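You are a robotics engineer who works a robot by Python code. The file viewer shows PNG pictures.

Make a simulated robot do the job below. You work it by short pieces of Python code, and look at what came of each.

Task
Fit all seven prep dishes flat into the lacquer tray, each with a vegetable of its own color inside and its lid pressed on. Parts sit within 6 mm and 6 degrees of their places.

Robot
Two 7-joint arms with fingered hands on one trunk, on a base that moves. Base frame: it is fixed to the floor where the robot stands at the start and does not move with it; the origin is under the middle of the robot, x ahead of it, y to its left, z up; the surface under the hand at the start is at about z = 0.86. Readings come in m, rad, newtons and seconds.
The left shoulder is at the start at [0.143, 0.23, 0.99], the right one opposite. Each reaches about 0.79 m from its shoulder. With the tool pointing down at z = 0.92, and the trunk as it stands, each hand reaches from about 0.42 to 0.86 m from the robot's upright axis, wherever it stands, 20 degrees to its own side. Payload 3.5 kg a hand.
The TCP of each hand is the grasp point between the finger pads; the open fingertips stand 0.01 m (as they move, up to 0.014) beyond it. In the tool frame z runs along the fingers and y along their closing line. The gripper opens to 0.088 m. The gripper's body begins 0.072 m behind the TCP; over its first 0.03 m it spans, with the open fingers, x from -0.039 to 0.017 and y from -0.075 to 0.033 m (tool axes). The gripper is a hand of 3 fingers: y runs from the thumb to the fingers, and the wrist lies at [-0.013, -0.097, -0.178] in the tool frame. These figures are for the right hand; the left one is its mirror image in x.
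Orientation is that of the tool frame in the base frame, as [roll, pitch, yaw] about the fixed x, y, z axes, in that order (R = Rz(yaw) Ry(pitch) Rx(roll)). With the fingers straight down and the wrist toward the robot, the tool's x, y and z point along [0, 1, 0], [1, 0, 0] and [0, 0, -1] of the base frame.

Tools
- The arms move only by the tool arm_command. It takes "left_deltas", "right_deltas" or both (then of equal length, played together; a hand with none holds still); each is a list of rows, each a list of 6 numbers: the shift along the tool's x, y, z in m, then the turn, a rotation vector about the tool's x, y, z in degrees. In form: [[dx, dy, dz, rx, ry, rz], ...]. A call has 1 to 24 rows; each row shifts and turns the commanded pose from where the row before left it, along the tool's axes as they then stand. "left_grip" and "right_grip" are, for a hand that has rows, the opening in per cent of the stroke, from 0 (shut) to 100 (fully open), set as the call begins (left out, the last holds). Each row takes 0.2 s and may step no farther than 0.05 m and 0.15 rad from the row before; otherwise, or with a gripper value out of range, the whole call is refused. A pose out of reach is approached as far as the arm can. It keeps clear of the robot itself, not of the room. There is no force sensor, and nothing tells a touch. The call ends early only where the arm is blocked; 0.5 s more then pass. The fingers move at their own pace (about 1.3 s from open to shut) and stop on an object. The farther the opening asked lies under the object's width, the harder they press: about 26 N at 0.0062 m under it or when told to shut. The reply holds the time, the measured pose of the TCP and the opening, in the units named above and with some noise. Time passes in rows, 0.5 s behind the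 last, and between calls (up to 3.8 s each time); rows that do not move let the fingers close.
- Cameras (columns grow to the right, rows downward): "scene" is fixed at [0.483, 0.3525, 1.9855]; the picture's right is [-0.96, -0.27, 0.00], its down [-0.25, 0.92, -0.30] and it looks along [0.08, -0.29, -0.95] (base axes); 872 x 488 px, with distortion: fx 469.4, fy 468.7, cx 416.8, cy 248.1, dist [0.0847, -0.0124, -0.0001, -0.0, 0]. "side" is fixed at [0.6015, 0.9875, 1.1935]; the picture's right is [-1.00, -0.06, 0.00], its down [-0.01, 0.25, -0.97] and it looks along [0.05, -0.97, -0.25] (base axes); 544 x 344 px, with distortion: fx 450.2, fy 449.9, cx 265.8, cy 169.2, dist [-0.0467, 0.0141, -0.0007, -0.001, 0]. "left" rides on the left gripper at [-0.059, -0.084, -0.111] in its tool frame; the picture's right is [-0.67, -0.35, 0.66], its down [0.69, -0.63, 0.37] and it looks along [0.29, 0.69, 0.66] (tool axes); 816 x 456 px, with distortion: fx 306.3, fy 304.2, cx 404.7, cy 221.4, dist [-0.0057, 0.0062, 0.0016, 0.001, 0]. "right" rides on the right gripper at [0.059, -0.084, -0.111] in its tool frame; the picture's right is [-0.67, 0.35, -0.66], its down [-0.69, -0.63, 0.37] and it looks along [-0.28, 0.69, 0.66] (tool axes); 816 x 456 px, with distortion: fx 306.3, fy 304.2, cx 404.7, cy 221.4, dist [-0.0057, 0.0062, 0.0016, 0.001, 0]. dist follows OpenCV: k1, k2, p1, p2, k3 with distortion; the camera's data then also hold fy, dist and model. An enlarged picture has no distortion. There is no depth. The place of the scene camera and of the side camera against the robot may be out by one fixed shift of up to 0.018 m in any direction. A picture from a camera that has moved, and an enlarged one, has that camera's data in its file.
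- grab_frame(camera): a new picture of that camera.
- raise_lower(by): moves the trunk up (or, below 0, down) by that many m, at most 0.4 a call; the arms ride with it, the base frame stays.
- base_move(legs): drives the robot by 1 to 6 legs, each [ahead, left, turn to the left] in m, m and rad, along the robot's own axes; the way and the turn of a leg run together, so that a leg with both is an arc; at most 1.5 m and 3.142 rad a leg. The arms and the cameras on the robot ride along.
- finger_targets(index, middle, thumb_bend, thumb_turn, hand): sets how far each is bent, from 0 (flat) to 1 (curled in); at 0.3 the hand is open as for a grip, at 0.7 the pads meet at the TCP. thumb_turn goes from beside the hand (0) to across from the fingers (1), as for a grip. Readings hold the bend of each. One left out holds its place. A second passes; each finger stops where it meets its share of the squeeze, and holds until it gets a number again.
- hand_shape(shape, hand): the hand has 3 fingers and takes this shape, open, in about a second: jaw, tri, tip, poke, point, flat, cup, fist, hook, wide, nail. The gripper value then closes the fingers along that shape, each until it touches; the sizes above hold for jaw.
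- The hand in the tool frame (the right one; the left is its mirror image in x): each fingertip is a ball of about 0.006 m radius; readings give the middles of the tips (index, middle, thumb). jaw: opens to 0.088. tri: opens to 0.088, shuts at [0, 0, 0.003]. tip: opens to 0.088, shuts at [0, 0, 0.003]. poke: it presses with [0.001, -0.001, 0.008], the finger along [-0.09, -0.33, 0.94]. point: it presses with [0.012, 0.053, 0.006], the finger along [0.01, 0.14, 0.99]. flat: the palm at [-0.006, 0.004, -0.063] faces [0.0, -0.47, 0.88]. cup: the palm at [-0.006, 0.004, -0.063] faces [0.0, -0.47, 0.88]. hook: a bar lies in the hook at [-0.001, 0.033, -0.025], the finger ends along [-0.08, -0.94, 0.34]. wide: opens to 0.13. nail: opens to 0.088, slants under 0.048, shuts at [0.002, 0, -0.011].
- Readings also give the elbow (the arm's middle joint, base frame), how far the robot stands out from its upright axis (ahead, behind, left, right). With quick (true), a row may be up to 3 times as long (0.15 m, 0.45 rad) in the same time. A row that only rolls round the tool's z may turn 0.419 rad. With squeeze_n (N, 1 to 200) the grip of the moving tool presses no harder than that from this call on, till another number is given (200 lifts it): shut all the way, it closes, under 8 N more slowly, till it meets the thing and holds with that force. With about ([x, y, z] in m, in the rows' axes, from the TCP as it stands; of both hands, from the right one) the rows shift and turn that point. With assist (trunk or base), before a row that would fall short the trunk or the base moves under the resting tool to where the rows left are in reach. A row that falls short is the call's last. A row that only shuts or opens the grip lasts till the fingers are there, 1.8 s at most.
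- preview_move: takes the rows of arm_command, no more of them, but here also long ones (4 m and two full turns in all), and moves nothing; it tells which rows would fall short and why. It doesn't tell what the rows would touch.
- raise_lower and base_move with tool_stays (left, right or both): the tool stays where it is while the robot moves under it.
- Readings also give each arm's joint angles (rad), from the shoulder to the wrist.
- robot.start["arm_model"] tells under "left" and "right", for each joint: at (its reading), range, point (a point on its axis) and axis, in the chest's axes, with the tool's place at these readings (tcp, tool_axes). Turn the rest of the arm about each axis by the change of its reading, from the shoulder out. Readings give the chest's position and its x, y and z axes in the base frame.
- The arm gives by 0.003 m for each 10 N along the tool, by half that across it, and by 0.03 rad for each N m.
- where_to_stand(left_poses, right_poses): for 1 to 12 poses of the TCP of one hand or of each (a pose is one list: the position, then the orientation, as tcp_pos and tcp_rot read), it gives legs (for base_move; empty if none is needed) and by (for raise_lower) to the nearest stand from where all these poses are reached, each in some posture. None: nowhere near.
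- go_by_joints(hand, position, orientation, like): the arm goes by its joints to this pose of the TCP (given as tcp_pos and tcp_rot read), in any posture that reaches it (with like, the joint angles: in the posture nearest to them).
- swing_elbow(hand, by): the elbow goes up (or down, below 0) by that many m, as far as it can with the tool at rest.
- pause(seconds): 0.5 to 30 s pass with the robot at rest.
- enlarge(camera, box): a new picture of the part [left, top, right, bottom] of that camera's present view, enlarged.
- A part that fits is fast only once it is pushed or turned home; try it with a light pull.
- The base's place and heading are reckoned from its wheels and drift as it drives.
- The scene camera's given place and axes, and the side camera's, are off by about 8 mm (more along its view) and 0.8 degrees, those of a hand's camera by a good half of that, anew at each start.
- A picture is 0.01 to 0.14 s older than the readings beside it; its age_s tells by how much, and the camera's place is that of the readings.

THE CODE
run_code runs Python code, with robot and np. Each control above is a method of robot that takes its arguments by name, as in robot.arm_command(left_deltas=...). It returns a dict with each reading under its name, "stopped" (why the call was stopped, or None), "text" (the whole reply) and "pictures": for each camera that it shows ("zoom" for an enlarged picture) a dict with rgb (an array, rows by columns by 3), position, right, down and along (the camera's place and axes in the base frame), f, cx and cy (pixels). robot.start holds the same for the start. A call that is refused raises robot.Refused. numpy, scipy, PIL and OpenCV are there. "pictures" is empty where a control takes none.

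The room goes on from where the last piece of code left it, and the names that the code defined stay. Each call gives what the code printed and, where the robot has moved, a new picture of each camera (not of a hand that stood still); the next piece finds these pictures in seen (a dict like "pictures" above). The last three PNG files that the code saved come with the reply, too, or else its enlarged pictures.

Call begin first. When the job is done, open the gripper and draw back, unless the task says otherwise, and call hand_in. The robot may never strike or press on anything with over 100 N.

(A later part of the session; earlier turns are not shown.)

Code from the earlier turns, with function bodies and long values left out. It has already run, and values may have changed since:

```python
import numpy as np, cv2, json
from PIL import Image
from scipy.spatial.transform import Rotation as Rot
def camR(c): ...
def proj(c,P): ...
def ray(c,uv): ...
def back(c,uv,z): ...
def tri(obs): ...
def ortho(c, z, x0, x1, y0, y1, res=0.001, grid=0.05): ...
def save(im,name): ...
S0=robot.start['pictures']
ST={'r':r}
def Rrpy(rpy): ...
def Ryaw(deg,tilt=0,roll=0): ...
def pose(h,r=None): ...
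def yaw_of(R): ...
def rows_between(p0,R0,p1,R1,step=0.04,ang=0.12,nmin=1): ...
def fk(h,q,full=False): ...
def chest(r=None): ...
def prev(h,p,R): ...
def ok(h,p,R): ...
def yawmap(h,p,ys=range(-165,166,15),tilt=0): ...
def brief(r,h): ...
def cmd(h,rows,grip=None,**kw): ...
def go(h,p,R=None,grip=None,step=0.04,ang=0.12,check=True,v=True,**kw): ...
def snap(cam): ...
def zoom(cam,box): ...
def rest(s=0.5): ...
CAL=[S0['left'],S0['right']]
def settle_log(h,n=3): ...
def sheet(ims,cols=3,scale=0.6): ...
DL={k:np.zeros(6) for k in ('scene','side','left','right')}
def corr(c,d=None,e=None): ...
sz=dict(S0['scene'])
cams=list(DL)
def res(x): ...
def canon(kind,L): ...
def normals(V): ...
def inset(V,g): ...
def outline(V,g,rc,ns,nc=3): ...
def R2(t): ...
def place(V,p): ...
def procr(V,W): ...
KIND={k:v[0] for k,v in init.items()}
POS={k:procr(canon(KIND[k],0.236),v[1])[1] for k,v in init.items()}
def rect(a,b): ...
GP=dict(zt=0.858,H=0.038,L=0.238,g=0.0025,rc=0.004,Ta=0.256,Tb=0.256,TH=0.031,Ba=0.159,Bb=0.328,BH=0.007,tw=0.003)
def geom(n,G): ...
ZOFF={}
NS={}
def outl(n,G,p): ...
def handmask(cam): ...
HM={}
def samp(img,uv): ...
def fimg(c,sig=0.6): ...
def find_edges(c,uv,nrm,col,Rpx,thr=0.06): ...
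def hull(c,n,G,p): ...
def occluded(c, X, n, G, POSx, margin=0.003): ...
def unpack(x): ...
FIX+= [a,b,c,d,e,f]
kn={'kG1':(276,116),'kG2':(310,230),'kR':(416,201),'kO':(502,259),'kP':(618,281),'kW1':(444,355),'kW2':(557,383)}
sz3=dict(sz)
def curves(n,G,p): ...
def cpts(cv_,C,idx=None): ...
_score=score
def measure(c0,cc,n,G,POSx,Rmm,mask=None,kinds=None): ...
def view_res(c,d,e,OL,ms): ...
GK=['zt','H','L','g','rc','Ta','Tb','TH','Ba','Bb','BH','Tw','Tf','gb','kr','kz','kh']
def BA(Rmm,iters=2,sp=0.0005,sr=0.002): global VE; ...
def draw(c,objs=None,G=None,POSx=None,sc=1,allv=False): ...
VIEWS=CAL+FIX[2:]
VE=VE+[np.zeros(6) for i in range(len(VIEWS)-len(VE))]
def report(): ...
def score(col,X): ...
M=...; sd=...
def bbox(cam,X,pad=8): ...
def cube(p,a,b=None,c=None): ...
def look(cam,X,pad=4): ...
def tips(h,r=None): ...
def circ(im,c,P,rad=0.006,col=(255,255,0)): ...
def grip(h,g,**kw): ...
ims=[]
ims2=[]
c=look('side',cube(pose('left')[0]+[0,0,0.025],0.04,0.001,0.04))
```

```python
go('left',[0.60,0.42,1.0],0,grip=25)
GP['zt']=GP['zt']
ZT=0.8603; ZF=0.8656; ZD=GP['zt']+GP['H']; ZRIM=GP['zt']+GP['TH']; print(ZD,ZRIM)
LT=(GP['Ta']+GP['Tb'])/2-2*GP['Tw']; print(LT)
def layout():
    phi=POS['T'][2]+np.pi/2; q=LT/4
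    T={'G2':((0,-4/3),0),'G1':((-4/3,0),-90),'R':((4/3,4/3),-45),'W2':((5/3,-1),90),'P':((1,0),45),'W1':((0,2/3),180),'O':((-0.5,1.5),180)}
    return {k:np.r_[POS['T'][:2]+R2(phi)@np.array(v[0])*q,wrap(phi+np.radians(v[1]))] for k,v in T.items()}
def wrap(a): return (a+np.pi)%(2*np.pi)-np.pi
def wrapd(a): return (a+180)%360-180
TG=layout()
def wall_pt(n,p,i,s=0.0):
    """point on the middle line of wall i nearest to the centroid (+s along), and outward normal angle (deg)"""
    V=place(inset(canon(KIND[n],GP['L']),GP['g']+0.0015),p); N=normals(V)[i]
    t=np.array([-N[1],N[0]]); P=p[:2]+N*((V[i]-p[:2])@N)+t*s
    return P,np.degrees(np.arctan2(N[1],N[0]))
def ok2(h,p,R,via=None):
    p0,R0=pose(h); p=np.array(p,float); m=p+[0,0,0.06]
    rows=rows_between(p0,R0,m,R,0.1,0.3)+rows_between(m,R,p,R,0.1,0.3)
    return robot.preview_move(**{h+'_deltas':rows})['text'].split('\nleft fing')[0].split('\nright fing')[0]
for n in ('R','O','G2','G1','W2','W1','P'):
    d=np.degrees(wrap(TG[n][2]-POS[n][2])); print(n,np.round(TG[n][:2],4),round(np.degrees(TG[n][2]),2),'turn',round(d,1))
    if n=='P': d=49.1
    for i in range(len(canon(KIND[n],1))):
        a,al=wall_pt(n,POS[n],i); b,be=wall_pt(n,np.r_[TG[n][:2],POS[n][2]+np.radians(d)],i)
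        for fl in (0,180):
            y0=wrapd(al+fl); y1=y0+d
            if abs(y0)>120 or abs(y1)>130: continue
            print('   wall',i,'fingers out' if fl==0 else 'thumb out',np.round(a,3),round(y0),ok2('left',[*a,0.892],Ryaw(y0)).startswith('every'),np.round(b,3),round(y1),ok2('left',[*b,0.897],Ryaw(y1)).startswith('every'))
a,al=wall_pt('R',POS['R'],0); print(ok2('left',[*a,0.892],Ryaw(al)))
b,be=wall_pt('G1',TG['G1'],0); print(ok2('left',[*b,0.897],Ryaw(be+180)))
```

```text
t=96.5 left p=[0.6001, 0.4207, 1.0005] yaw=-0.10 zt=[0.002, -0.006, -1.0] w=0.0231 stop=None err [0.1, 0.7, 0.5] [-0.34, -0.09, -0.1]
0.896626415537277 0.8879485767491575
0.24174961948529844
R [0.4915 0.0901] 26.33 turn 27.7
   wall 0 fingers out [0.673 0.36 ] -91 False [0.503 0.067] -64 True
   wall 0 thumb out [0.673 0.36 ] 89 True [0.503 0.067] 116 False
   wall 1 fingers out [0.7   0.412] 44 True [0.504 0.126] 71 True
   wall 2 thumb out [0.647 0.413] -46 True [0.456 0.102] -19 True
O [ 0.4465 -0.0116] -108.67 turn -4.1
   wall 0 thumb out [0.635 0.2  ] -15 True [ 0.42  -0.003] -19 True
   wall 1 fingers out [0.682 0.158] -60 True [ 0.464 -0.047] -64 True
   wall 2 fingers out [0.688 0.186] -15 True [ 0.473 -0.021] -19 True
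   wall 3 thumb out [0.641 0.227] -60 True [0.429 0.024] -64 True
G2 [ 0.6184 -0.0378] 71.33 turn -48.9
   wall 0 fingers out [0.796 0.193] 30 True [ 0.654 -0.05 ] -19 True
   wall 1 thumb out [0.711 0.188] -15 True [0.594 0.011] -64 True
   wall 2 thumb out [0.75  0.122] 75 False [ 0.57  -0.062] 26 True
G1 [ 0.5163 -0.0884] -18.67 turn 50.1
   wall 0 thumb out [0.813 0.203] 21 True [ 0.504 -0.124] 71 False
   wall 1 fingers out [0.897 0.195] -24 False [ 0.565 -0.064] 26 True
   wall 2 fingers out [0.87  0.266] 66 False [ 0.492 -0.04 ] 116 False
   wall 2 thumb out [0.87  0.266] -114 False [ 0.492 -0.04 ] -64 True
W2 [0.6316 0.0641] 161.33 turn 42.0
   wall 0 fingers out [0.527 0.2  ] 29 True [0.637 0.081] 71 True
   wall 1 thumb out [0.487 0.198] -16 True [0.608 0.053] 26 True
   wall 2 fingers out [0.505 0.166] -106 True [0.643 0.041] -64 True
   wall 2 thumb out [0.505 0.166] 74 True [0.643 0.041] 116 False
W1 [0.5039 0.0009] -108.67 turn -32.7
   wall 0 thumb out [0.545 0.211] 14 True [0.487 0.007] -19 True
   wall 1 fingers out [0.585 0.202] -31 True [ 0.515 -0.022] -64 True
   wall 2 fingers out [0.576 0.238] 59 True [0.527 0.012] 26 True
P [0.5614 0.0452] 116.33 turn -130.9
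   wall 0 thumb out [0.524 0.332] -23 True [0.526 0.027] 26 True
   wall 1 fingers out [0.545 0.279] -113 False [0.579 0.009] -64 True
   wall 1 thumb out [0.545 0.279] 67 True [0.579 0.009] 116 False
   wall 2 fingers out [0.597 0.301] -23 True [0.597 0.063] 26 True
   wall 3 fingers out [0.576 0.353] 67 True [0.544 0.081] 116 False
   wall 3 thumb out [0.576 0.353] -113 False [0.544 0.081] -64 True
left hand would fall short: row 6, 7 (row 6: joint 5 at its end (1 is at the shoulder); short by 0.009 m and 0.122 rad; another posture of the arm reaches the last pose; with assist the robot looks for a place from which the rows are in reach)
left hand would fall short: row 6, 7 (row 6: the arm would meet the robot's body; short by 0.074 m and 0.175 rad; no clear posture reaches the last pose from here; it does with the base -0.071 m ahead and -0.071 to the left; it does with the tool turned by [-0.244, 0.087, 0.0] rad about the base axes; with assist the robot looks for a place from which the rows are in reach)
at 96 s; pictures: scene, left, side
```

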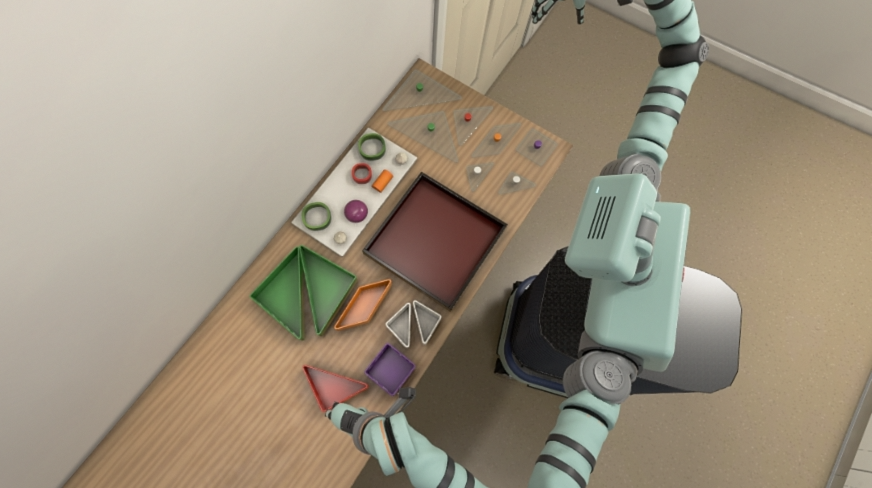

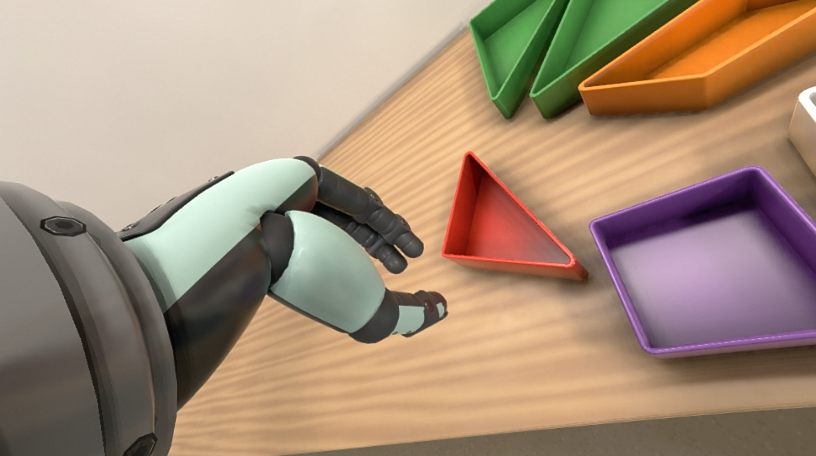

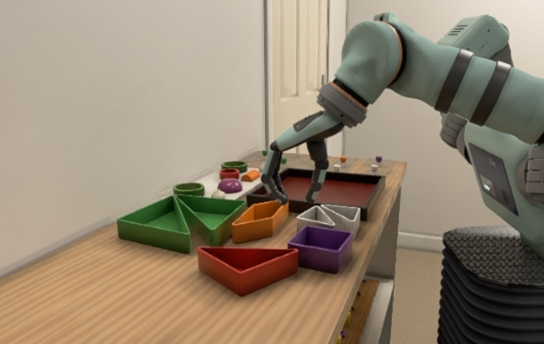

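```python
def step(h,dp=(0,0,0),dr=(0,0,0),n=1,grip=None,**kw):
    """shift dp (m) and turn dr (deg) in base axes"""
    p,R=pose(h); rows=rows_between(p,R,p+np.array(dp,float),Rot.from_rotvec(np.radians(dr)).as_matrix()@R,nmin=n)
    return cmd(h,rows,grip,**kw)
def perr(h,p,R):
    p1,R1=pose(h); return p1-p,np.degrees(Rot.from_matrix(R1@R.T).as_rotvec())
rest(); p0,R0=pose('left'); acc=np.zeros(3)
for d in [(0,0,0),(1,0,0),(1,0,0),(1,0,0),(-1,0,0),(-1,0,0),(-1,0,0),(0,1,0),(0,1,0),(0,-1,0),(0,-1,0),(0,0,-1),(0,0,-1),(0,0,-10),(0,0,-10),(0,0,-10),(0,0,1),(0,0,1),(0,0,30)]:
    acc+=d; r=step('left',np.array(d)*1e-3); e=perr('left',p0,R0); rest(); e2=perr('left',p0,R0)
    print(d,'cum',acc,'err',np.round(e[0]*1000-acc,1),np.round(e[1],2),'after rest',np.round(e2[0]*1000-acc,1),np.round(e2[1],2))
```

```text
(0, 0, 0) cum [0. 0. 0.] err [0.1 0.  0. ] [0. 0. 0.] after rest [0.1 0.  0. ] [0. 0. 0.]
(1, 0, 0) cum [1. 0. 0.] err [-1.2 -0.3 -2.4] [0. 0. 0.] after rest [-1.2 -0.4 -2.4] [-0.    0.13 -0.  ]
(1, 0, 0) cum [2. 0. 0.] err [-0.8 -1.5 -0.8] [0. 0. 0.] after rest [-0.8 -1.6 -0.9] [0. 0. 0.]
(1, 0, 0) cum [3. 0. 0.] err [-1.3  0.1 -2. ] [-0.    0.13 -0.  ] after rest [-1.3  0.  -1.9] [0. 0. 0.]
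(-1, 0, 0) cum [2. 0. 0.] err [-0.5 -0.8 -1. ] [0. 0. 0.] after rest [-0.7 -0.3 -1.5] [0. 0. 0.]
(-1, 0, 0) cum [1. 0. 0.] err [-1.  -0.6  0.2] [0. 0. 0.] after rest [-0.9 -0.6  0.2] [0. 0. 0.]
(-1, 0, 0) cum [0. 0. 0.] err [-1.   0.3 -1. ] [0. 0. 0.] after rest [-0.9  0.3 -1.1] [0. 0. 0.]
(0, 1, 0) cum [0. 1. 0.] err [-0.9 -0.3 -0.7] [-0.    0.13 -0.  ] after rest [-1.  -0.2 -0.6] [0. 0. 0.]
(0, 1, 0) cum [0. 2. 0.] err [-1.  -0.4  0.3] [0. 0. 0.] after rest [-1.  -0.4  0.2] [0. 0. 0.]
(0, -1, 0) cum [0. 1. 0.] err [-0.8  0.2  0.6] [-0.    0.13 -0.  ] after rest [-1.5  1.  -0.8] [-0.    0.13 -0.  ]
(0, -1, 0) cum [0. 0. 0.] err [-1.3  1.5 -0.3] [-0.    0.13 -0.  ] after rest [-1.3  1.5 -0.3] [0. 0. 0.]
(0, 0, -1) cum [ 0.  0. -1.] err [-0.8  0.4  0.8] [0. 0. 0.] after rest [-0.8  0.5  0.8] [0. 0. 0.]
(0, 0, -1) cum [ 0.  0. -2.] err [-1.6 -0.5 -0.3] [0. 0. 0.] after rest [-1.5 -0.5 -0.4] [0. 0. 0.]
(0, 0, -10) cum [  0.   0. -12.] err [-1.4  0.3 -1.3] [-0.11 -0.    0.  ] after rest [-1.4  0.3 -1.1] [0. 0. 0.]
(0, 0, -10) cum [  0.   0. -22.] err [-1.3  0.  -1.7] [0. 0. 0.] after rest [-1.4 -0.1 -1.4] [0. 0. 0.]
(0, 0, -10) cum [  0.   0. -32.] err [-0.5 -0.1  0. ] [0. 0. 0.] after rest [-0.5 -0.1  0.1] [0. 0. 0.]
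(0, 0, 1) cum [  0.   0. -31.] err [-0.8 -1.1 -1.2] [-0.11 -0.    0.  ] after rest [-0.8 -1.  -1.2] [0. 0. 0.]
(0, 0, 1) cum [  0.   0. -30.] err [-0.8  0.2 -1. ] [0. 0. 0.] after rest [-0.7  0.1 -0.8] [0. 0. 0.]
(0, 0, 30) cum [0. 0. 0.] err [ 0.6 -0.9 -1.4] [-0.    0.13 -0.  ] after rest [0.6 0.  0.1] [0. 0. 0.]
at 116 s; pictures: scene, side
```

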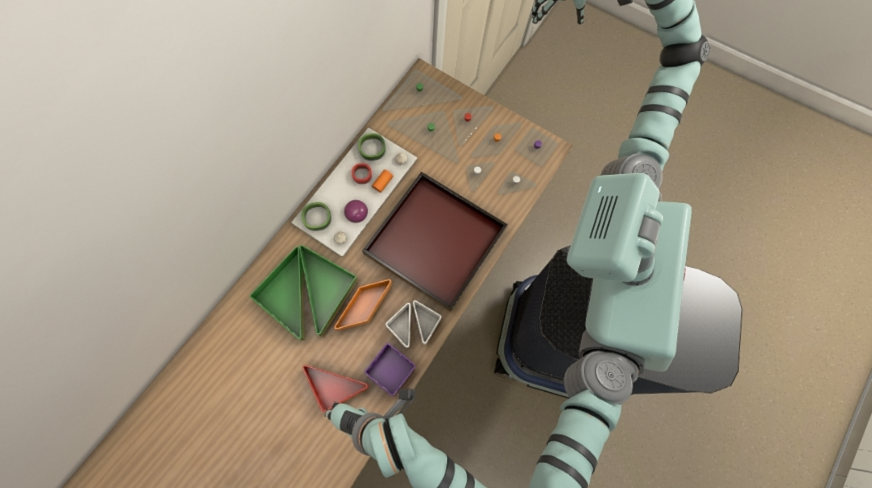

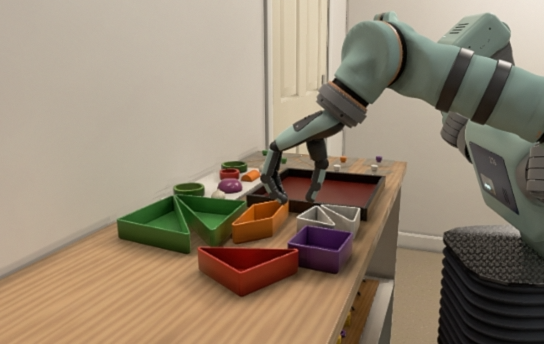

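```python
def toR(R): return Ryaw(R) if np.isscalar(R) else R
def fine(h,p,R,n=4,tol=None,v=True):
    p=np.array(p,float); R=toR(R)
    for i in range(n+(8 if tol else 0)):
        e,er=perr(h,p,R)
        if i>=n and np.abs(e).max()<tol: break
        g=[0.85,0.5,0.35,0.28,0.22][min(i,4)]
        step(h,-g*e,-g*er)
    e,er=perr(h,p,R)
    if v: print('fine',h,np.round(p,4).tolist(),'err',np.round(e*1000,1),np.round(er,2))
def vert(h,dz,st=0.01,**kw):
    r=step(h,(0,0,dz),n=max(1,int(np.ceil(abs(dz)/st))),**kw)
    if r['stopped']: print('STOPPED',r['stopped'])
    return r
# 6-DoF object fit: camera expressed in the object's frame
def T_of(n,p=None,z=None):
    p=POS[n] if p is None else p
    T=np.eye(4); T[:2,:2]=R2(p[2]); T[:2,3]=p[:2]; T[2,3]=ZD+ZOFF.get(n,0) if z is None else z; return T  # origin: centroid at rim height
def T_tool(h,r=None):
    p,R=pose(h,r); T=np.eye(4); T[:3,:3]=R; T[:3,3]=p; return T
def cam_in(c,T,z0):
    o=dict(c); R=T[:3,:3]; o['position']=R.T@(c['position']-T[:3,3])+[0,0,z0]
    for k in('right','down','along'): o[k]=R.T@c[k]
    return o
def Tx(T,x):
    o=T.copy(); o[:3,:3]=Rot.from_rotvec(x[3:]).as_matrix()@T[:3,:3]; o[:3,3]+=x[:3]; return o
def Tdesc(T):
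    tl=np.degrees(np.cross([0,0,1],T[:3,2])); return f"xyz={np.round(T[:3,3],4).tolist()} th={np.degrees(np.arctan2(T[1,0],T[0,0])):.2f} tiltvec={np.round(tl[:2],2).tolist()}"
def robot_mask(c,hs=('left','right'),r=None):
    r=r or ST['r']; H,W=c['rgb'].shape[:2]; m=np.zeros((H,W),np.uint8)
    def cap(a,b,ra,rb):
        for t in np.linspace(0,1,12):
            X=a+(b-a)*t; d=(X-c['position'])@c['along']
            if d<0.02: continue
            u,v=proj(c,X); rr=(ra+(rb-ra)*t)*c['f']/d*(np.linalg.norm(X-c['position'])/d)**0.5
            if abs(u)<5000 and abs(v)<5000: cv2.circle(m,(int(u),int(v)),int(rr+2),1,-1)
    for h in hs:
        p,R=pose(h,r); sx=1 if h=='right' else -1; W_=lambda a:p+R@(np.array(a)*[sx,1,1]); tp=np.array(r[h+'_fingertips'])*[sx,1,1]
        for i,x0 in((0,0.009),(1,-0.011)):
            t=tp[i]; dip=t+[0,0.011,-0.007]; pip=np.array([x0,0.028+0.45*t[1],-0.026]); mcp=np.array([x0,0.026,-0.064])
            cap(W_(t),W_(dip),0.0075,0.008); cap(W_(dip),W_(pip),0.009,0.01); cap(W_(pip),W_(mcp),0.01,0.01)
        t=tp[2]; ip=t+[0,-0.007,-0.013]; mc=np.array([-0.004,-0.022+0.3*t[1],-0.042])
        cap(W_(t),W_(ip),0.008,0.0085); cap(W_(ip),W_(mc),0.0085,0.011); cap(W_(mc),W_([-0.01,-0.025,-0.08]),0.012,0.019)
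        cap(W_([-0.003,0.02,-0.068]),W_([-0.01,-0.04,-0.11]),0.02,0.028)
        if c['cam']!=h:
            cap(W_([-0.01,-0.04,-0.11]),W_([-0.013,-0.097,-0.178]),0.042,0.048); cap(W_([0.059,-0.084,-0.111]),W_([0.02,-0.07,-0.13]),0.025,0.015)
            P_,Rt,pts=fk(h,r[h+'_joint angles'],True); cp,cR=chest(r); pts=cp+pts@cR.T
            for i in (5,4,3,2): cap(pts[i+1],pts[i],0.052,0.052)
    return m
def fit6(n,views,T,sched=(6,4,2.5,1.5,1.5),dof=None,prior=None,v=True,kinds=None):
    P0={n:np.zeros(3)}; cv0=curves(n,GP,P0[n]); OL={n:cv0}; z0=cv0[0][3]; T0=T.copy(); x=np.zeros(6)
    dof=list(range(6)) if dof is None else dof; pr=1/np.array(prior if prior is not None else [0.02]*3+[0.3]*3)
    for Rmm in sched:
        Tc=Tx(T0,x); Ms=[]
        for c in views:
            ms=measure(c,cam_in(c,Tc,z0),n,GP,P0,Rmm,c.get('mask'),kinds)
            oth={a:b for a,b in POS.items() if a!=n and a[0]!='k' and a not in HELD}
            for m in ms:
                X=cpts(cv0[m['ci']],cam_in(c,Tc,z0)['position'],m['idx'])[0]; X=(X-[0,0,z0])@Tc[:3,:3].T+Tc[:3,3]
                k=~occluded(c,X,n,GP,oth,margin=0.0005)
                for key in('idx','uv','nr','sig','mm','off'): m[key]=m[key][k]
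            Ms.append([m for m in ms if len(m['idx'])])
        def f(x):
            Tt=Tx(T0,x); return np.concatenate([view_res(cam_in(c,Tt,z0),np.zeros(6),None,OL,ms) for c,ms in zip(views,Ms)])
        for it in range(2):
            r0=f(x); J=np.array([(f(x+1e-5*np.eye(6)[j])-r0)/1e-5 for j in dof]).T; dx=np.zeros(len(dof)); sc=max(1,Rmm/1.5)
            for k in range(6):
                w=0.3/(1+((r0+J@dx)/sc)**2); A=J.T@(J*w[:,None])+np.diag(pr[dof]**2); dx=-np.linalg.solve(A,J.T@(w*r0)+pr[dof]**2*x[dof])
            x[dof]+=dx
    T=Tx(T0,x); r0=f(x); sd=np.zeros(6); sd[dof]=np.sqrt(np.diag(np.linalg.inv(A)))
    if v: print('fit',n,Tdesc(T),'n',[sum(len(m['idx']) for m in ms) for ms in Ms],'med %.2f'%np.median(np.abs(r0)),'sd',np.round(sd[:3]*1e3,2),np.round(np.degrees(sd[3:]),2))
    return T
HELD=set()
def drawT(c,n,T,im=None,allv=True):
    z0=curves(n,GP,np.zeros(3))[0][3]; o=cam_in(c,T,z0)
    if im is not None: o['rgb']=im
    return draw(o,[n],GP,{n:np.zeros(3)},allv=allv)
def mview(cam,X,pad=6):
    c=look(cam,X,pad) if X is not None else corr(snap(cam)); c['mask']=robot_mask(c); return c
def objbox(n,T):
    V=inset(canon(KIND[n],GP['L']),0.001); X=np.vstack([np.c_[V,np.full(len(V),z)] for z in(0,-0.036)]); return X@T[:3,:3].T+T[:3,3]
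def showmask(c,im): 
    im=im.copy(); cs,_=cv2.findContours(c['mask'],cv2.RETR_LIST,cv2.CHAIN_APPROX_NONE); cv2.drawContours(im,cs,-1,(0,0,255),1); return im
a,al=wall_pt('R',POS['R'],2); psi=wrapd(al+180)
go('left',[*a,0.94],psi); fine('left',[*a,0.915],psi)
T=T_of('R'); vs=[mview('left',None),mview('scene',objbox('R',T)),mview('side',objbox('R',T))]
print(Tdesc(T)); T1=fit6('R',vs,T); fit6('R',vs[:1],T,dof=[0,1,5]); fit6('R',vs[:1],T)
print(ST['r']['left_fingertips'])
save(sheet([showmask(c,drawT(c,'R',T1)) for c in vs],2,1),'a.png')
```

```text
t=118.3 left p=[0.6451, 0.4128, 0.939] yaw=-46.68 zt=[-0.003, 0.002, -1.0] w=0.0231 stop=None err [-2.1, -0.2, -1.0] [0.11, 0.18, -0.28]
fine left [0.6472, 0.413, 0.915] err [-0.   0.1  1.2] [-0.07 -0.39  0.3 ]
xyz=[0.6732, 0.3857, 0.8966] th=-1.41 tiltvec=[0.0, 0.0]
fit R xyz=[0.6715, 0.3877, 0.8958] th=-1.25 tiltvec=[-3.58, -0.36] n [37, 58, 53] med 0.47 sd [0.23 0.19 0.2 ] [0.48 0.22 0.17]
fit R xyz=[0.6686, 0.3875, 0.8966] th=-1.16 tiltvec=[0.0, 0.0] n [39] med 0.14 sd [0.68 0.19 0.  ] [0.  0.  0.3]
fit R xyz=[0.6706, 0.3862, 0.8931] th=-4.00 tiltvec=[-2.36, 5.24] n [42] med 0.13 sd [0.85 1.08 1.17] [2.45 1.81 0.95]
[[-0.0059, 0.017, 0.0019], [0.0091, 0.0173, 0.0035], [0.0002, -0.0179, 0.0018]]
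at 121 s; pictures: scene, left, side, a.png
```

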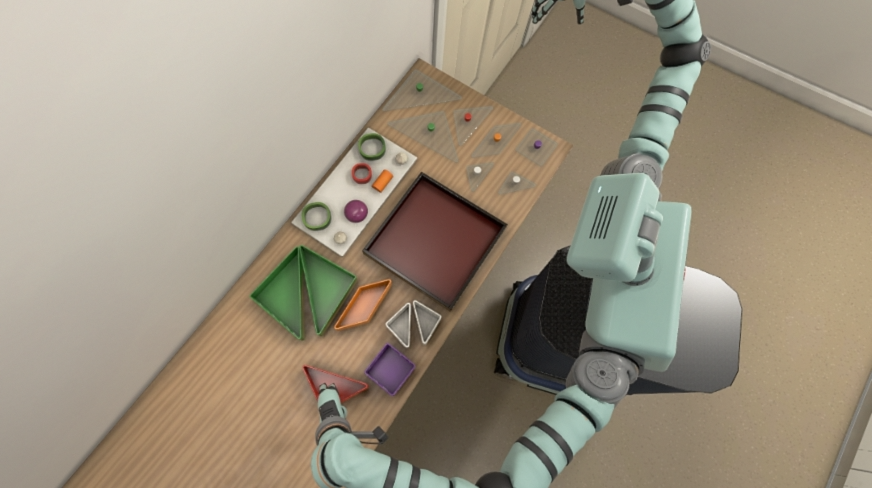

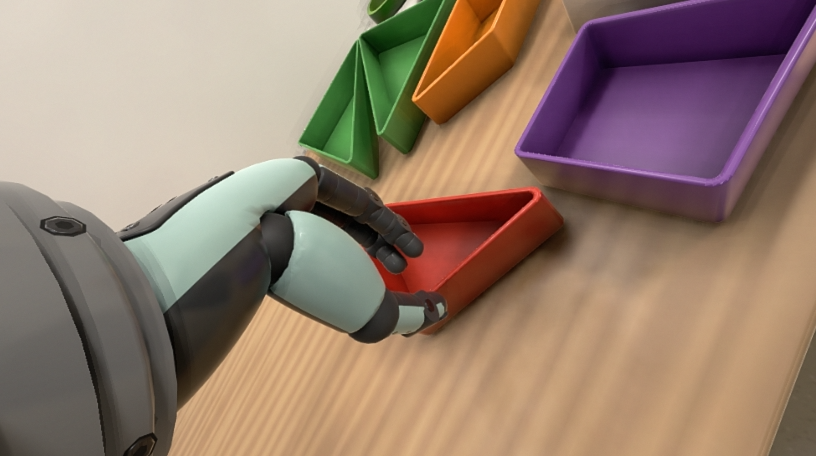

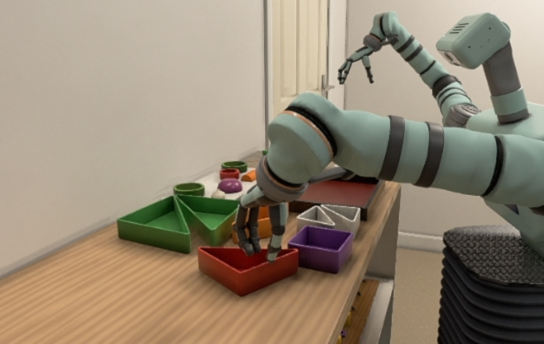

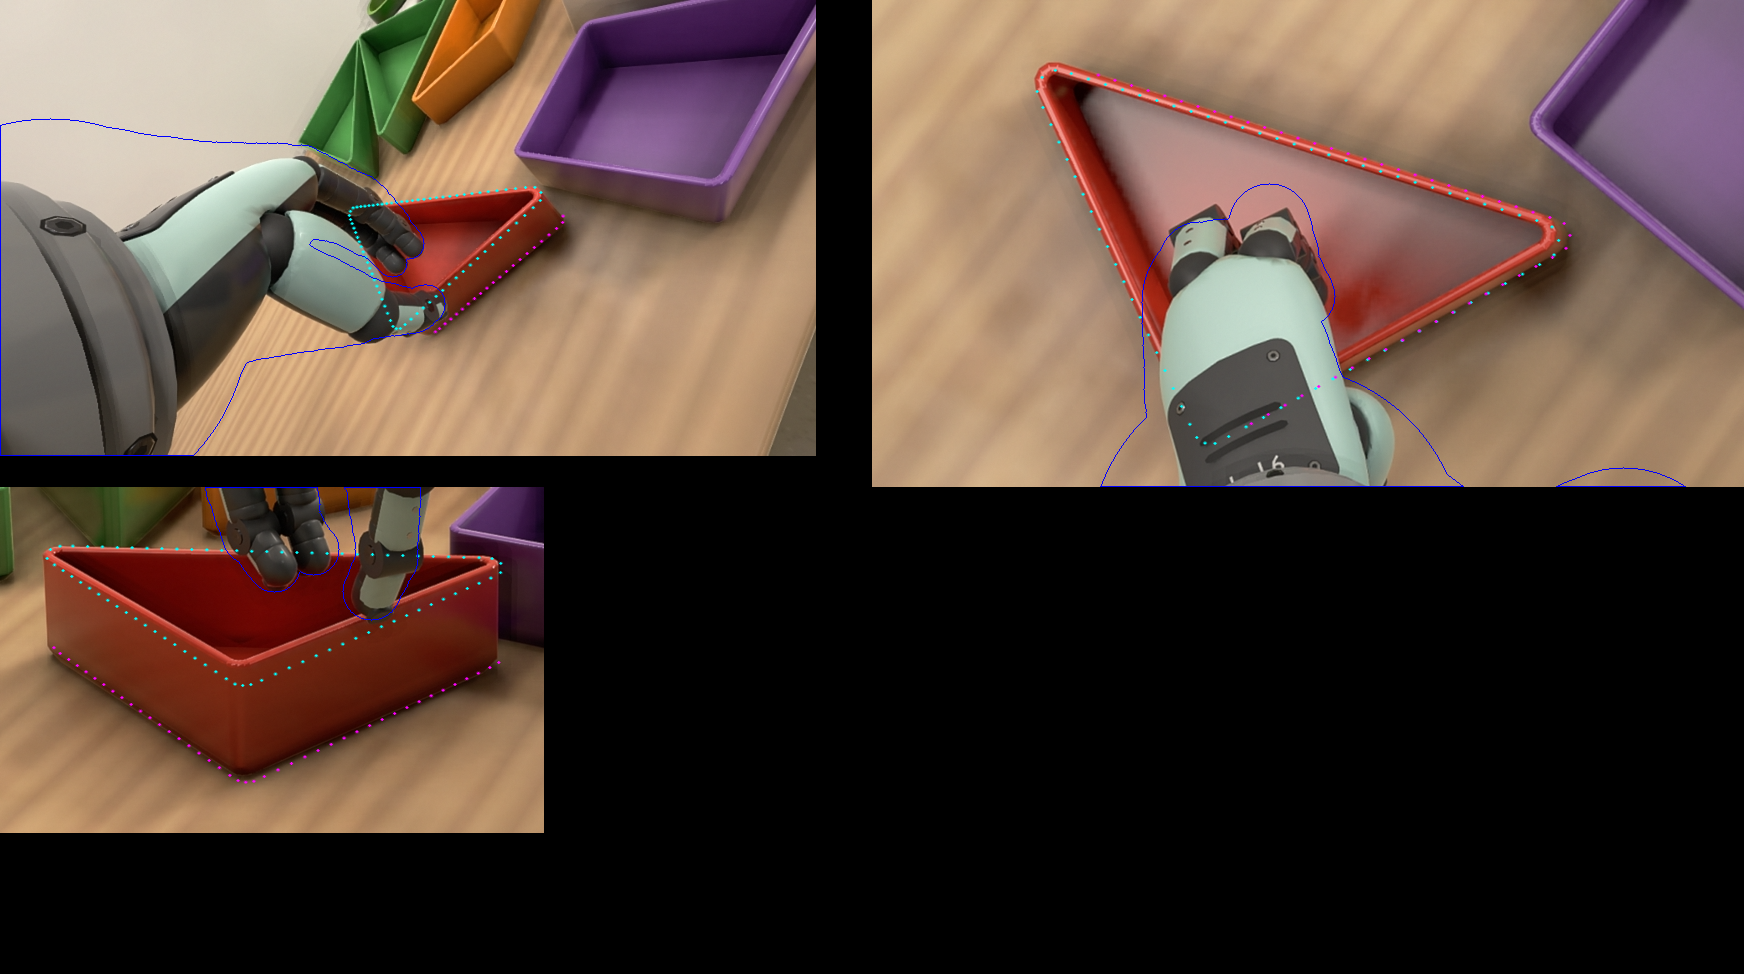

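```python
def rim_pts(n,ds=0.002,tw=0.003,corners=0):
    V=canon(KIND[n],GP['L']); ns=[max(3,int((np.linalg.norm(V[(i+1)%len(V)]-V[i])-0.02)/ds)) for i in range(len(V))]
    P,N=outline(V,GP['g']+tw/2,GP['rc']-tw/2,ns,corners); return np.c_[P,np.full(len(P),-tw/2)],np.c_[N,np.zeros(len(N))],np.concatenate([[-1]*corners+[i]*k for i,k in enumerate(ns)]).astype(int)
def rim_frame(c,X,N,T):
    X=X@T[:3,:3].T+T[:3,3]; N=N@T[:3,:3].T; Tg=np.cross(T[:3,2],N); D=X-c['position']; D/=np.linalg.norm(D,axis=1)[:,None]
    m=np.cross(Tg,D); m/=np.linalg.norm(m,axis=1)[:,None]
    dz=-(D@T[:3,2]); dn=np.sum(D*N,1)
    m*=np.sign(np.sum(m*(N*dz[:,None]+T[:3,2]*dn[:,None]),1))[:,None]  # outward across the rim in the image
    return X,m,dn/np.hypot(dn,dz)
def strip(c,n,T,w=0.008,res=0.0001,ds=0.0005):
    X,N,wi=rim_pts(n,ds); X,m,f=rim_frame(c,X,N,T); t=np.arange(-w,w+1e-9,res)
    uv=proj(c,X[None]+m[None]*t[:,None,None]); im=np.clip(samp(fimg(c,0.3),uv),0,255).astype(np.uint8)
    for o in(-0.0015,0.0015): im[int(round((o+w)/res)),::6]=(0,255,255)
    im[:3]=np.where(f[None,:,None]>0,(255,255,255),(0,0,0)); return im[::-1]
ims=[strip(c,'R',T) for c in vs]+[strip(corr(CAL[10],None,VE[10]),'P',T_of('P')),strip(corr(CAL[10],None,VE[10]),'W1',T_of('W1')),strip(corr(CAL[10],None,VE[10]),'O',T_of('O')),strip(corr(FIX[2]),'G2',T_of('G2')),strip(corr(FIX[3]),'O',T_of('O')),strip(corr(FIX[4]),'P',T_of('P')),strip(corr(CAL[8],None,VE[8]),'G2',T_of('G2'))]
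save(sheet(ims,2,1),'a.png')
```

```text
at 121 s; pictures: none, as the robot has not moved
```

View /workdir/runs/start0/a.png

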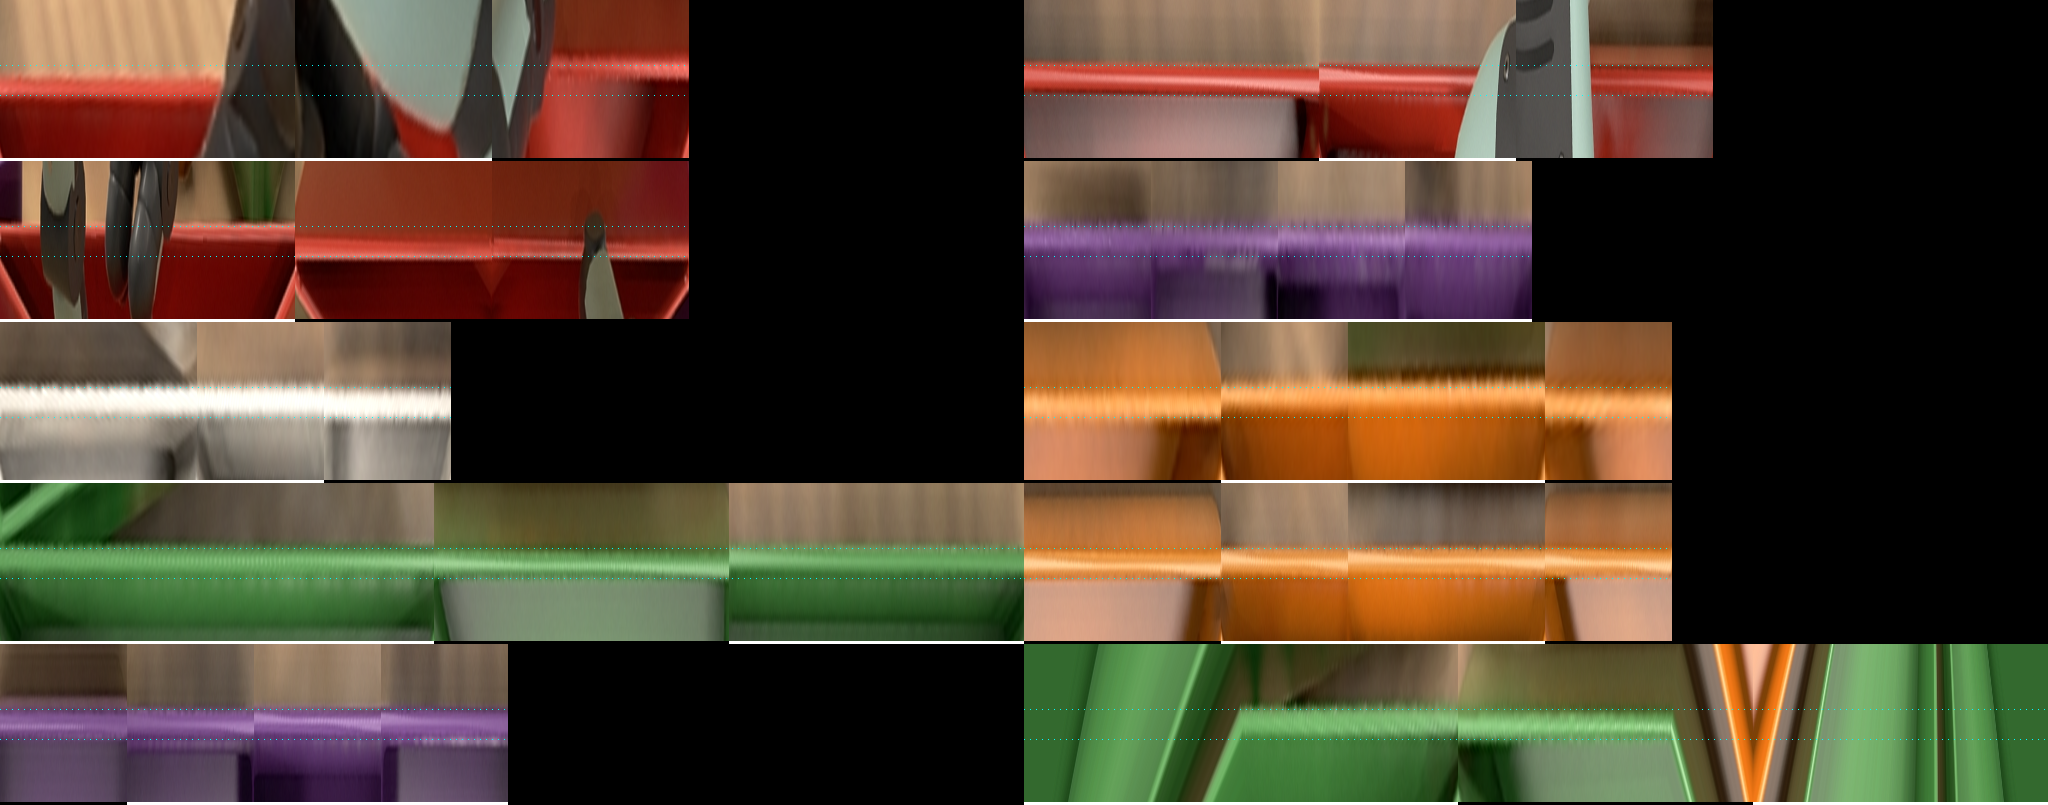

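```python
import itertools
_cnt=itertools.count()
def save(im,name=None):
    if max(im.shape[:2])>1800: im=cv2.resize(im,None,fx=1800/max(im.shape[:2]),fy=1800/max(im.shape[:2]),interpolation=cv2.INTER_AREA)
    Image.fromarray(im).save('v%03d.png'%next(_cnt))
VW={'R':(1,-0.5,0),'G':(-0.6,1,0),'O':(1,0,-0.4),'P':(0,-0.6,1),'W':(-0.3,0,1)}
def dishlike(col,X):
    R,G,B=X[...,0],X[...,1],X[...,2]; s=R+G+B+10
    f={'G':((G-R)/s+0.0)/0.08,'R':((R-G)/s-0.13)/0.08,'O':((R-B)/s-0.15)/0.1,'P':((B-G)/s-0.02)/0.06,'W':(0.13-(np.max(X,-1)-np.min(X,-1))/s)/0.06}[col]
    return np.clip(f,0,1)
_fe=find_edges
def find_rim(c,uv,nrm,col,Rpx,ppm):
    dt=0.5; wpx=max(1.0,0.0006*ppm); k=int(round(wpx/dt)); pad=(3*k+4)*dt
    t=np.arange(-np.ceil(Rpx+pad),np.ceil(Rpx+pad)+0.01,dt); tg=np.c_[-nrm[:,1],nrm[:,0]]; img=fimg(c); a=max(1.2,0.001*ppm)
    X=np.clip(sum(samp(img,uv[:,None]+nrm[:,None]*t[None,:,None]+j*a*tg[:,None]) for j in(-2,-1,0,1,2))/5,0,255)
    from scipy.ndimage import uniform_filter1d
    Xs=uniform_filter1d(X,2*(k//2)+1,axis=1); A=np.roll(Xs,k,1); B=np.roll(Xs,-k,1)
    w=np.array(VW[col]); v=Xs@w; vA=A@w; vB=B@w; dA=dishlike(col,A); inr=np.abs(t)<=Rpx
    vmax=np.max(np.where(np.abs(t)<=Rpx+pad-1,v*dishlike(col,Xs),0),1,keepdims=True)
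    g=np.sqrt(np.linalg.norm(A-B,axis=2))*np.clip((vA-vB)/10,0,1)*dA*np.clip((vA/(vmax+1e-6)-0.6)/0.3,0,1)*np.where(inr,1-0.25*np.abs(t)/Rpx,0)
    j=np.argmax(g,1); I=np.arange(len(uv)); okk=(g[I,j]>2.5); j=np.clip(j,2*k+2,len(t)-2*k-3)
    dcol=A[I,j]-B[I,j]; dn=np.linalg.norm(dcol,axis=1); dcol/=dn[:,None]+1e-6
    Y=np.einsum('ijk,ik->ij',X,dcol); h=np.zeros_like(Y); h[:,1:-1]=Y[:,:-2]-Y[:,2:]
    kk=j[:,None]+np.arange(-k-1,k+2)[None]; hh=np.clip(h[I[:,None],kk],0,None); hh=np.clip(hh-0.5*hh.max(1,keepdims=True),0,None)
    off=(hh*t[kk]).sum(1)/(hh.sum(1)+1e-9)
    return off,okk&(hh.sum(1)>0)&(np.abs(off)<Rpx)
_curves=curves
def curves(n,G,p):
    if n not in KIND: 
        cs=_curves(n,G,p); return cs[:1] if n=='B' else cs
    V,g,rc,z0,z1=geom(n,G); Rm=R2(p[2]).T
    P,N=outline(V,g,rc,NS[n],3); P,N=place(P,p),N@Rm
    return [('to',P,N,z1,0.0013,1,'rim'+n[0],1),('ti',P-N*G['tw'],-N,z1,0.0013,1,'rim'+n[0],0.8)]
def measure(c0,cc,n,G,POSx,Rmm,mask=None,kinds=None):
    out=[]; Hh,Ww=c0['rgb'].shape[:2]
    for ci,cv_ in enumerate(curves(n,G,POSx[n])):
        if kinds and cv_[0] not in kinds: continue
        X,m,f,N=cpts(cv_,cc['position']); T=np.c_[-N[:,1],N[:,0],np.zeros(len(N))]
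        uv=proj(cc,X); tg=proj(cc,X+T*1e-4)-uv; tg/=np.linalg.norm(tg,axis=1)[:,None]+1e-12; nr=np.c_[tg[:,1],-tg[:,0]]
        dm=np.sum((proj(cc,X+m*1e-4)-uv)*nr,1); nr*=np.sign(dm)[:,None]
        dist=np.linalg.norm(X-cc['position'],axis=1)
        k=(uv[:,0]>6)&(uv[:,0]<Ww-7)&(uv[:,1]>6)&(uv[:,1]<Hh-7)&((X-cc['position'])@cc['along']>0.35*dist)
        k&=(f*cv_[5]>(0.15 if cv_[0]=='fi' else 0.0))
        if k.sum()<3: continue
        k&=~occluded(cc,X,n,G,{a:b for a,b in POSx.items() if a[0]!='k'},margin=0.003 if n not in KIND else 0.0)
        if mask is not None: k[k]&=mask[uv[k,1].astype(int),uv[k,0].astype(int)]==0
        idx=np.where(k)[0]
        if len(idx)<3: continue
        ppm=np.median(np.abs(dm[idx]))*1e4; Rpx=float(np.clip(Rmm*1e-3*ppm,2.0,45))
        if cv_[6][:3]=='rim':
            if ppm<700: continue
            off,okk=find_rim(c0,uv[idx],nr[idx],cv_[6][3],Rpx,ppm)
        else: off,okk=find_edges(c0,uv[idx],nr[idx],cv_[6],Rpx)
        idx=idx[okk]
        if len(idx)<3: continue
        pp=np.abs(dm[idx])*1e4
        out.append(dict(n=n,ci=ci,kind=cv_[0],idx=idx,uv=uv[idx]+nr[idx]*off[okk,None],nr=nr[idx],sig=np.hypot(0.3,0.00025*pp)/cv_[7],mm=1000/pp,off=off[okk]))
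    return out
GK=['H','L','g','rc','Ta','Tb','TH','Ba','Bb','BH','Tw','Tf','tw','kr','kz','kh']
for Rmm in (2,1.5,1.5): M,r0,sd=BA(Rmm,1,sp=0.0006,sr=0.002)
report(); ZD=GP['zt']+GP['H']; ZRIM=GP['zt']+GP['TH']; ZF=GP['zt']+GP['Tf']
T=T_of('R'); vs=[mview('left',None),mview('scene',objbox('R',T)),mview('side',objbox('R',T))]
print(Tdesc(T)); T1=fit6('R',vs,T); fit6('R',vs[1:],T); fit6('R',vs[:1],T,dof=[0,1,5]); fit6('R',vs[:1],T)
fit6('R',vs,Tx(T,np.array([0.003,-0.003,0.002,0.06,0.05,0.03])))
```

```text
R 2 n 13864 med 0.36
R 1.5 n 13365 med 0.31
R 1.5 n 13337 med 0.31
scene [-4.8  0.5  7.2 -4.  -0.1 -1.4]
side [-1.2 13.2  9.1  0.3 -7.3 11. ]
left [ 1.   2.  -2.3  2.2 -4.2 -3.8]
right [-1.2  4.2  6.2 -8.7  7.9 -0.1]
{'zt': 861.55, 'H': 35.68, 'L': 237.62, 'g': 0.6, 'rc': 5.59, 'Ta': 257.6, 'Tb': 257.77, 'TH': 26.44, 'Ba': -202.95, 'Bb': 324.58, 'BH': 6.0, 'tw': 2.78, 'Tw': 7.98, 'Tf': 4.02, 'gb': 0.44, 'kr': 9.33, 'kz': 20.74, 'kh': 12.19}
[1.37000e+00 1.27000e+00 1.08000e+00 1.07000e+00 1.19000e+00 8.10000e-01
 7.90000e-01 6.80000e-01 9.70000e-01 2.70000e-01 7.80000e-01 3.00000e-01
 5.00000e-01 3.90000e-01 5.00000e-01 8.50000e-01 8.00000e-01 7.90000e-01
 5.20000e-01 4.00000e-01 5.10000e-01 8.80000e-01 8.30000e-01 8.10000e-01
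 6.60000e-01 4.10000e-01 6.00000e-02 6.00000e-02 2.50000e-01 2.40000e-01
 6.60000e-01 2.82762e+03 3.16224e+03 7.30000e-01 8.00000e-02 6.70000e-01
 5.00000e-02 6.00000e-02 6.70000e-01 2.30000e-01]
G1 [0.8478 0.2169] -68.68
G2 [0.7634 0.1741] 120.31
R [0.6726 0.3854] -1.09
O [0.6615 0.1926] -104.66
P [0.5598 0.316 ] -112.57
W1 [0.5623 0.2151] -75.95
W2 [0.5114 0.1906] 119.35
T [ 0.5419 -0.0123] -18.63
B [ 0.9708 -0.0742] -18.73
kG1 [ 0.6951 -0.422 ] 0.0
kG2 [ 0.6331 -0.312 ] 0.0
kR [ 0.5463 -0.3668] 0.0
kO [ 0.457  -0.3285] 0.0
kP [ 0.3508 -0.3355] 0.0
kW1 [ 0.4853 -0.221 ] 0.0
kW2 [ 0.3835 -0.221 ] 0.0
left view err rms [0.3  0.41 0.51 1.15 1.06 1.11]
right view err rms [0.37 0.43 0.34 1.19 1.21 1.1 ]
('G2', 'ti') {'left': (-0.03, 0.14), 'right': (-0.03, 0.1), 'scene': (-0.45, 0.45), 'side': (0.01, 0.04)}
('R', 'to') {'left': (-0.35, 0.36), 'right': (-1.37, 1.37), 'scene': (0.09, 0.09), 'side': (-0.02, 0.1)}
('R', 'ti') {'left': (0.07, 0.26), 'right': (0.13, 0.15), 'scene': (-0.27, 0.27), 'side': (-0.03, 0.06)}
('O', 'to') {'left': (0.09, 0.12), 'right': (0.12, 0.17), 'scene': (-0.01, 0.1), 'side': (-0.02, 0.08)}
('O', 'ti') {'left': (-0.05, 0.1), 'right': (-0.01, 0.09), 'scene': (-0.03, 0.31), 'side': (-0.05, 0.07)}
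('P', 'to') {'left': (-0.14, 0.21), 'right': (-0.03, 0.35), 'scene': (-0.28, 0.28), 'side': (0.08, 0.14)}
('P', 'ti') {'left': (-0.11, 0.21), 'right': (-0.05, 0.23), 'scene': (-0.43, 0.43), 'side': (0.05, 0.08)}
('W1', 'to') {'left': (0.0, 0.06), 'right': (0.01, 0.11), 'scene': (0.2, 0.2), 'side': (0.01, 0.06)}
('W1', 'ti') {'left': (0.08, 0.11), 'right': (0.11, 0.11), 'scene': (0.02, 0.12), 'side': (-0.03, 0.07)}
('W2', 'to') {'left': (0.02, 0.07), 'right': (0.05, 0.06), 'scene': (0.02, 0.05), 'side': (-0.15, 0.16)}
('W2', 'ti') {'left': (0.04, 0.07), 'right': (0.03, 0.08), 'scene': (0.07, 0.09), 'side': (0.02, 0.08)}
('T', 'to') {'left': (0.03, 0.09), 'right': (-0.07, 0.11), 'scene': (0.05, 0.08), 'side': (0.01, 0.11)}
('T', 'fi') {'left': (0.07, 0.13), 'right': (-0.02, 0.12), 'scene': (0.05, 0.09), 'side': (-0.03, 0.07)}
('B', 'to') {'left': (0.03, 0.09), 'right': (0.01, 0.08), 'scene': (0.05, 0.07)}
('T', 'ti') {'right': (0.02, 0.23), 'left': (-0.2, 0.32), 'scene': (-0.99, 0.99), 'side': (0.18, 0.21)}
('k', 'to') {'right': (0.03, 0.12), 'left': (-0.99, 0.99), 'scene': (0.03, 0.08), 'side': (-0.05, 0.17)}
('k', 'bo') {'right': (-0.15, 0.36), 'left': (1.56, 1.56), 'scene': (0.15, 0.21), 'side': (-0.3, 0.39)}
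('G2', 'to') {'left': (0.06, 0.23), 'right': (0.18, 0.25), 'scene': (0.18, 0.34), 'side': (-0.35, 0.51)}
('G1', 'to') {'left': (-0.76, 0.76), 'right': (-1.09, 1.09), 'scene': (0.05, 0.14), 'side': (-0.0, 0.03)}
('G1', 'ti') {'left': (0.31, 0.31), 'right': (0.37, 0.38), 'scene': (-0.13, 0.26), 'side': (-0.01, 0.01)}
xyz=[0.6726, 0.3854, 0.8972] th=-1.09 tiltvec=[0.0, 0.0]
fit R xyz=[0.6727, 0.3853, 0.8972] th=-1.09 tiltvec=[-0.02, -0.07] n [0, 59, 59] med 0.19 sd [0.16 0.11 0.11] [0.19 0.13 0.13]
fit R xyz=[0.6727, 0.3853, 0.8972] th=-1.08 tiltvec=[-0.02, -0.08] n [59, 59] med 0.19 sd [0.16 0.11 0.11] [0.19 0.13 0.13]
fit R xyz=[0.671, 0.3879, 0.8972] th=-0.76 tiltvec=[0.0, 0.0] n [32] med 0.15 sd [0.33 0.22 0.  ] [0.  0.  0.3]
fit R xyz=[0.6756, 0.3824, 0.887] th=-0.35 tiltvec=[-1.66, -0.93] n [38] med 0.15 sd [3.51 2.54 4.13] [1.22 6.03 3.26]
fit R xyz=[0.6727, 0.3853, 0.8972] th=-1.09 tiltvec=[-0.02, -0.07] n [0, 59, 59] med 0.19 sd [0.16 0.11 0.11] [0.19 0.13 0.13]
at 121 s; pictures: 754_zoom.png, 755_zoom.png
```

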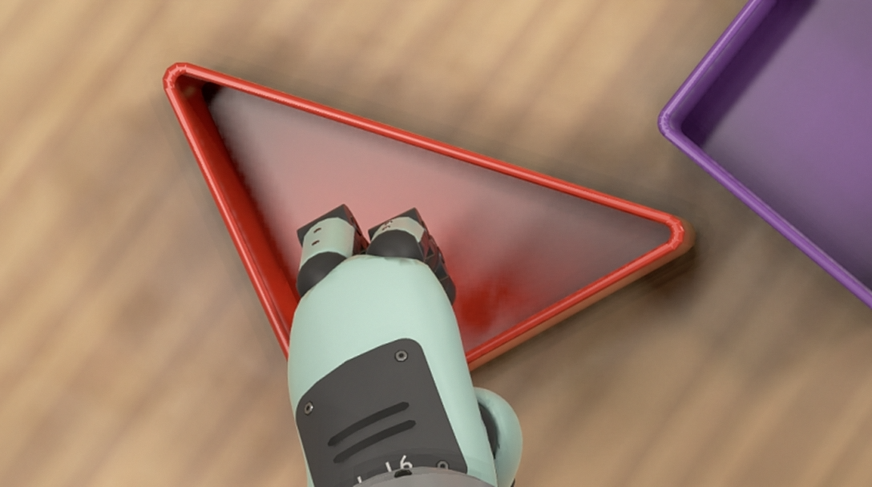

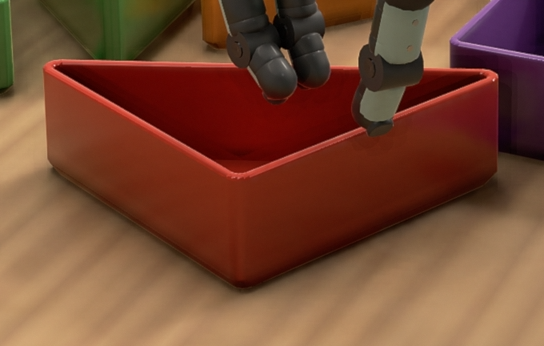

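```python
GP.update(Ba=0.15555,Bb=0.3286,BH=0.00725); POS['B']=np.array([0.775,-0.091,np.radians(-18.69)])
GK=['H','L','g','rc','Ta','Tb','TH','BH','Tw','Tf','tw','kr','kz','kh']
def cam_refine(c,objs=None,sched=(4,2.5,1.5,1.5),sp=0.002,sr=0.003,v=True,extra=None):
    """pose correction of a hand camera picture from the static things in it; returns world shift/rot about the camera"""
    objs=objs or [n for n in POS if n not in HELD and n!='B']; Px={n:POS[n] for n in POS if n not in HELD}; OL={n:curves(n,GP,POS[n]) for n in objs}
    x=np.zeros(6); pr=1/np.array([sp]*3+[sr]*3); Z=np.zeros(6)
    for Rmm in sched:
        ms=sum((measure(c,corr(c,x),n,GP,Px,Rmm,c.get('mask')) for n in objs),[]); f=lambda x:view_res(c,x,None,OL,ms)
        r0=f(x); J=np.array([(f(x+1e-5*np.eye(6)[j])-r0)/1e-5 for j in range(6)]).T; dx=np.zeros(6); sc=max(1,Rmm/1.5)
        for k in range(8):
            w=0.3/(1+((r0+J@dx)/sc)**2); A=J.T@(J*w[:,None])+np.diag(pr**2); dx=-np.linalg.solve(A,J.T@(w*r0)+pr**2*x)
        x=x+dx
    o=corr(c,x); Rc=camR(c).T; rv=Rc@x[3:]; p=pose(c['cam'])[0]; dt=Rc@x[:3]+np.cross(rv,p-c['position']); o['dtcp']=dt; o['drot']=rv
    if v: print('cam',c['cam'],'n',len(r0),'med %.2f'%np.median(np.abs(f(x))),'true-minus-read at TCP (mm)',np.round(dt*1e3,1),'rot',np.round(np.degrees(rv),2),'sd',np.round(np.sqrt(np.diag(np.linalg.inv(A)))*1e3,1))
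    return o
rest(); c=mview('left',None); o=cam_refine(c)
ims=[]
for cam in('side','scene'):
    c2=look(cam,cube(pose('left')[0],0.02,0.02,0.012)); ims.append(circ(c2['rgb'].copy(),c2,tips('left')))
save(sheet([draw(c),draw(o)]+ims,2,1))
```

```text
cam left n 278 med 0.29 true-minus-read at TCP (mm) [ 0.7 -1.6  0.1] rot [ 0.12 -0.08  0.05] sd [0.3 0.3 0.3 1.1 1.  1.2]
at 121 s; pictures: scene, side, v000.png
```

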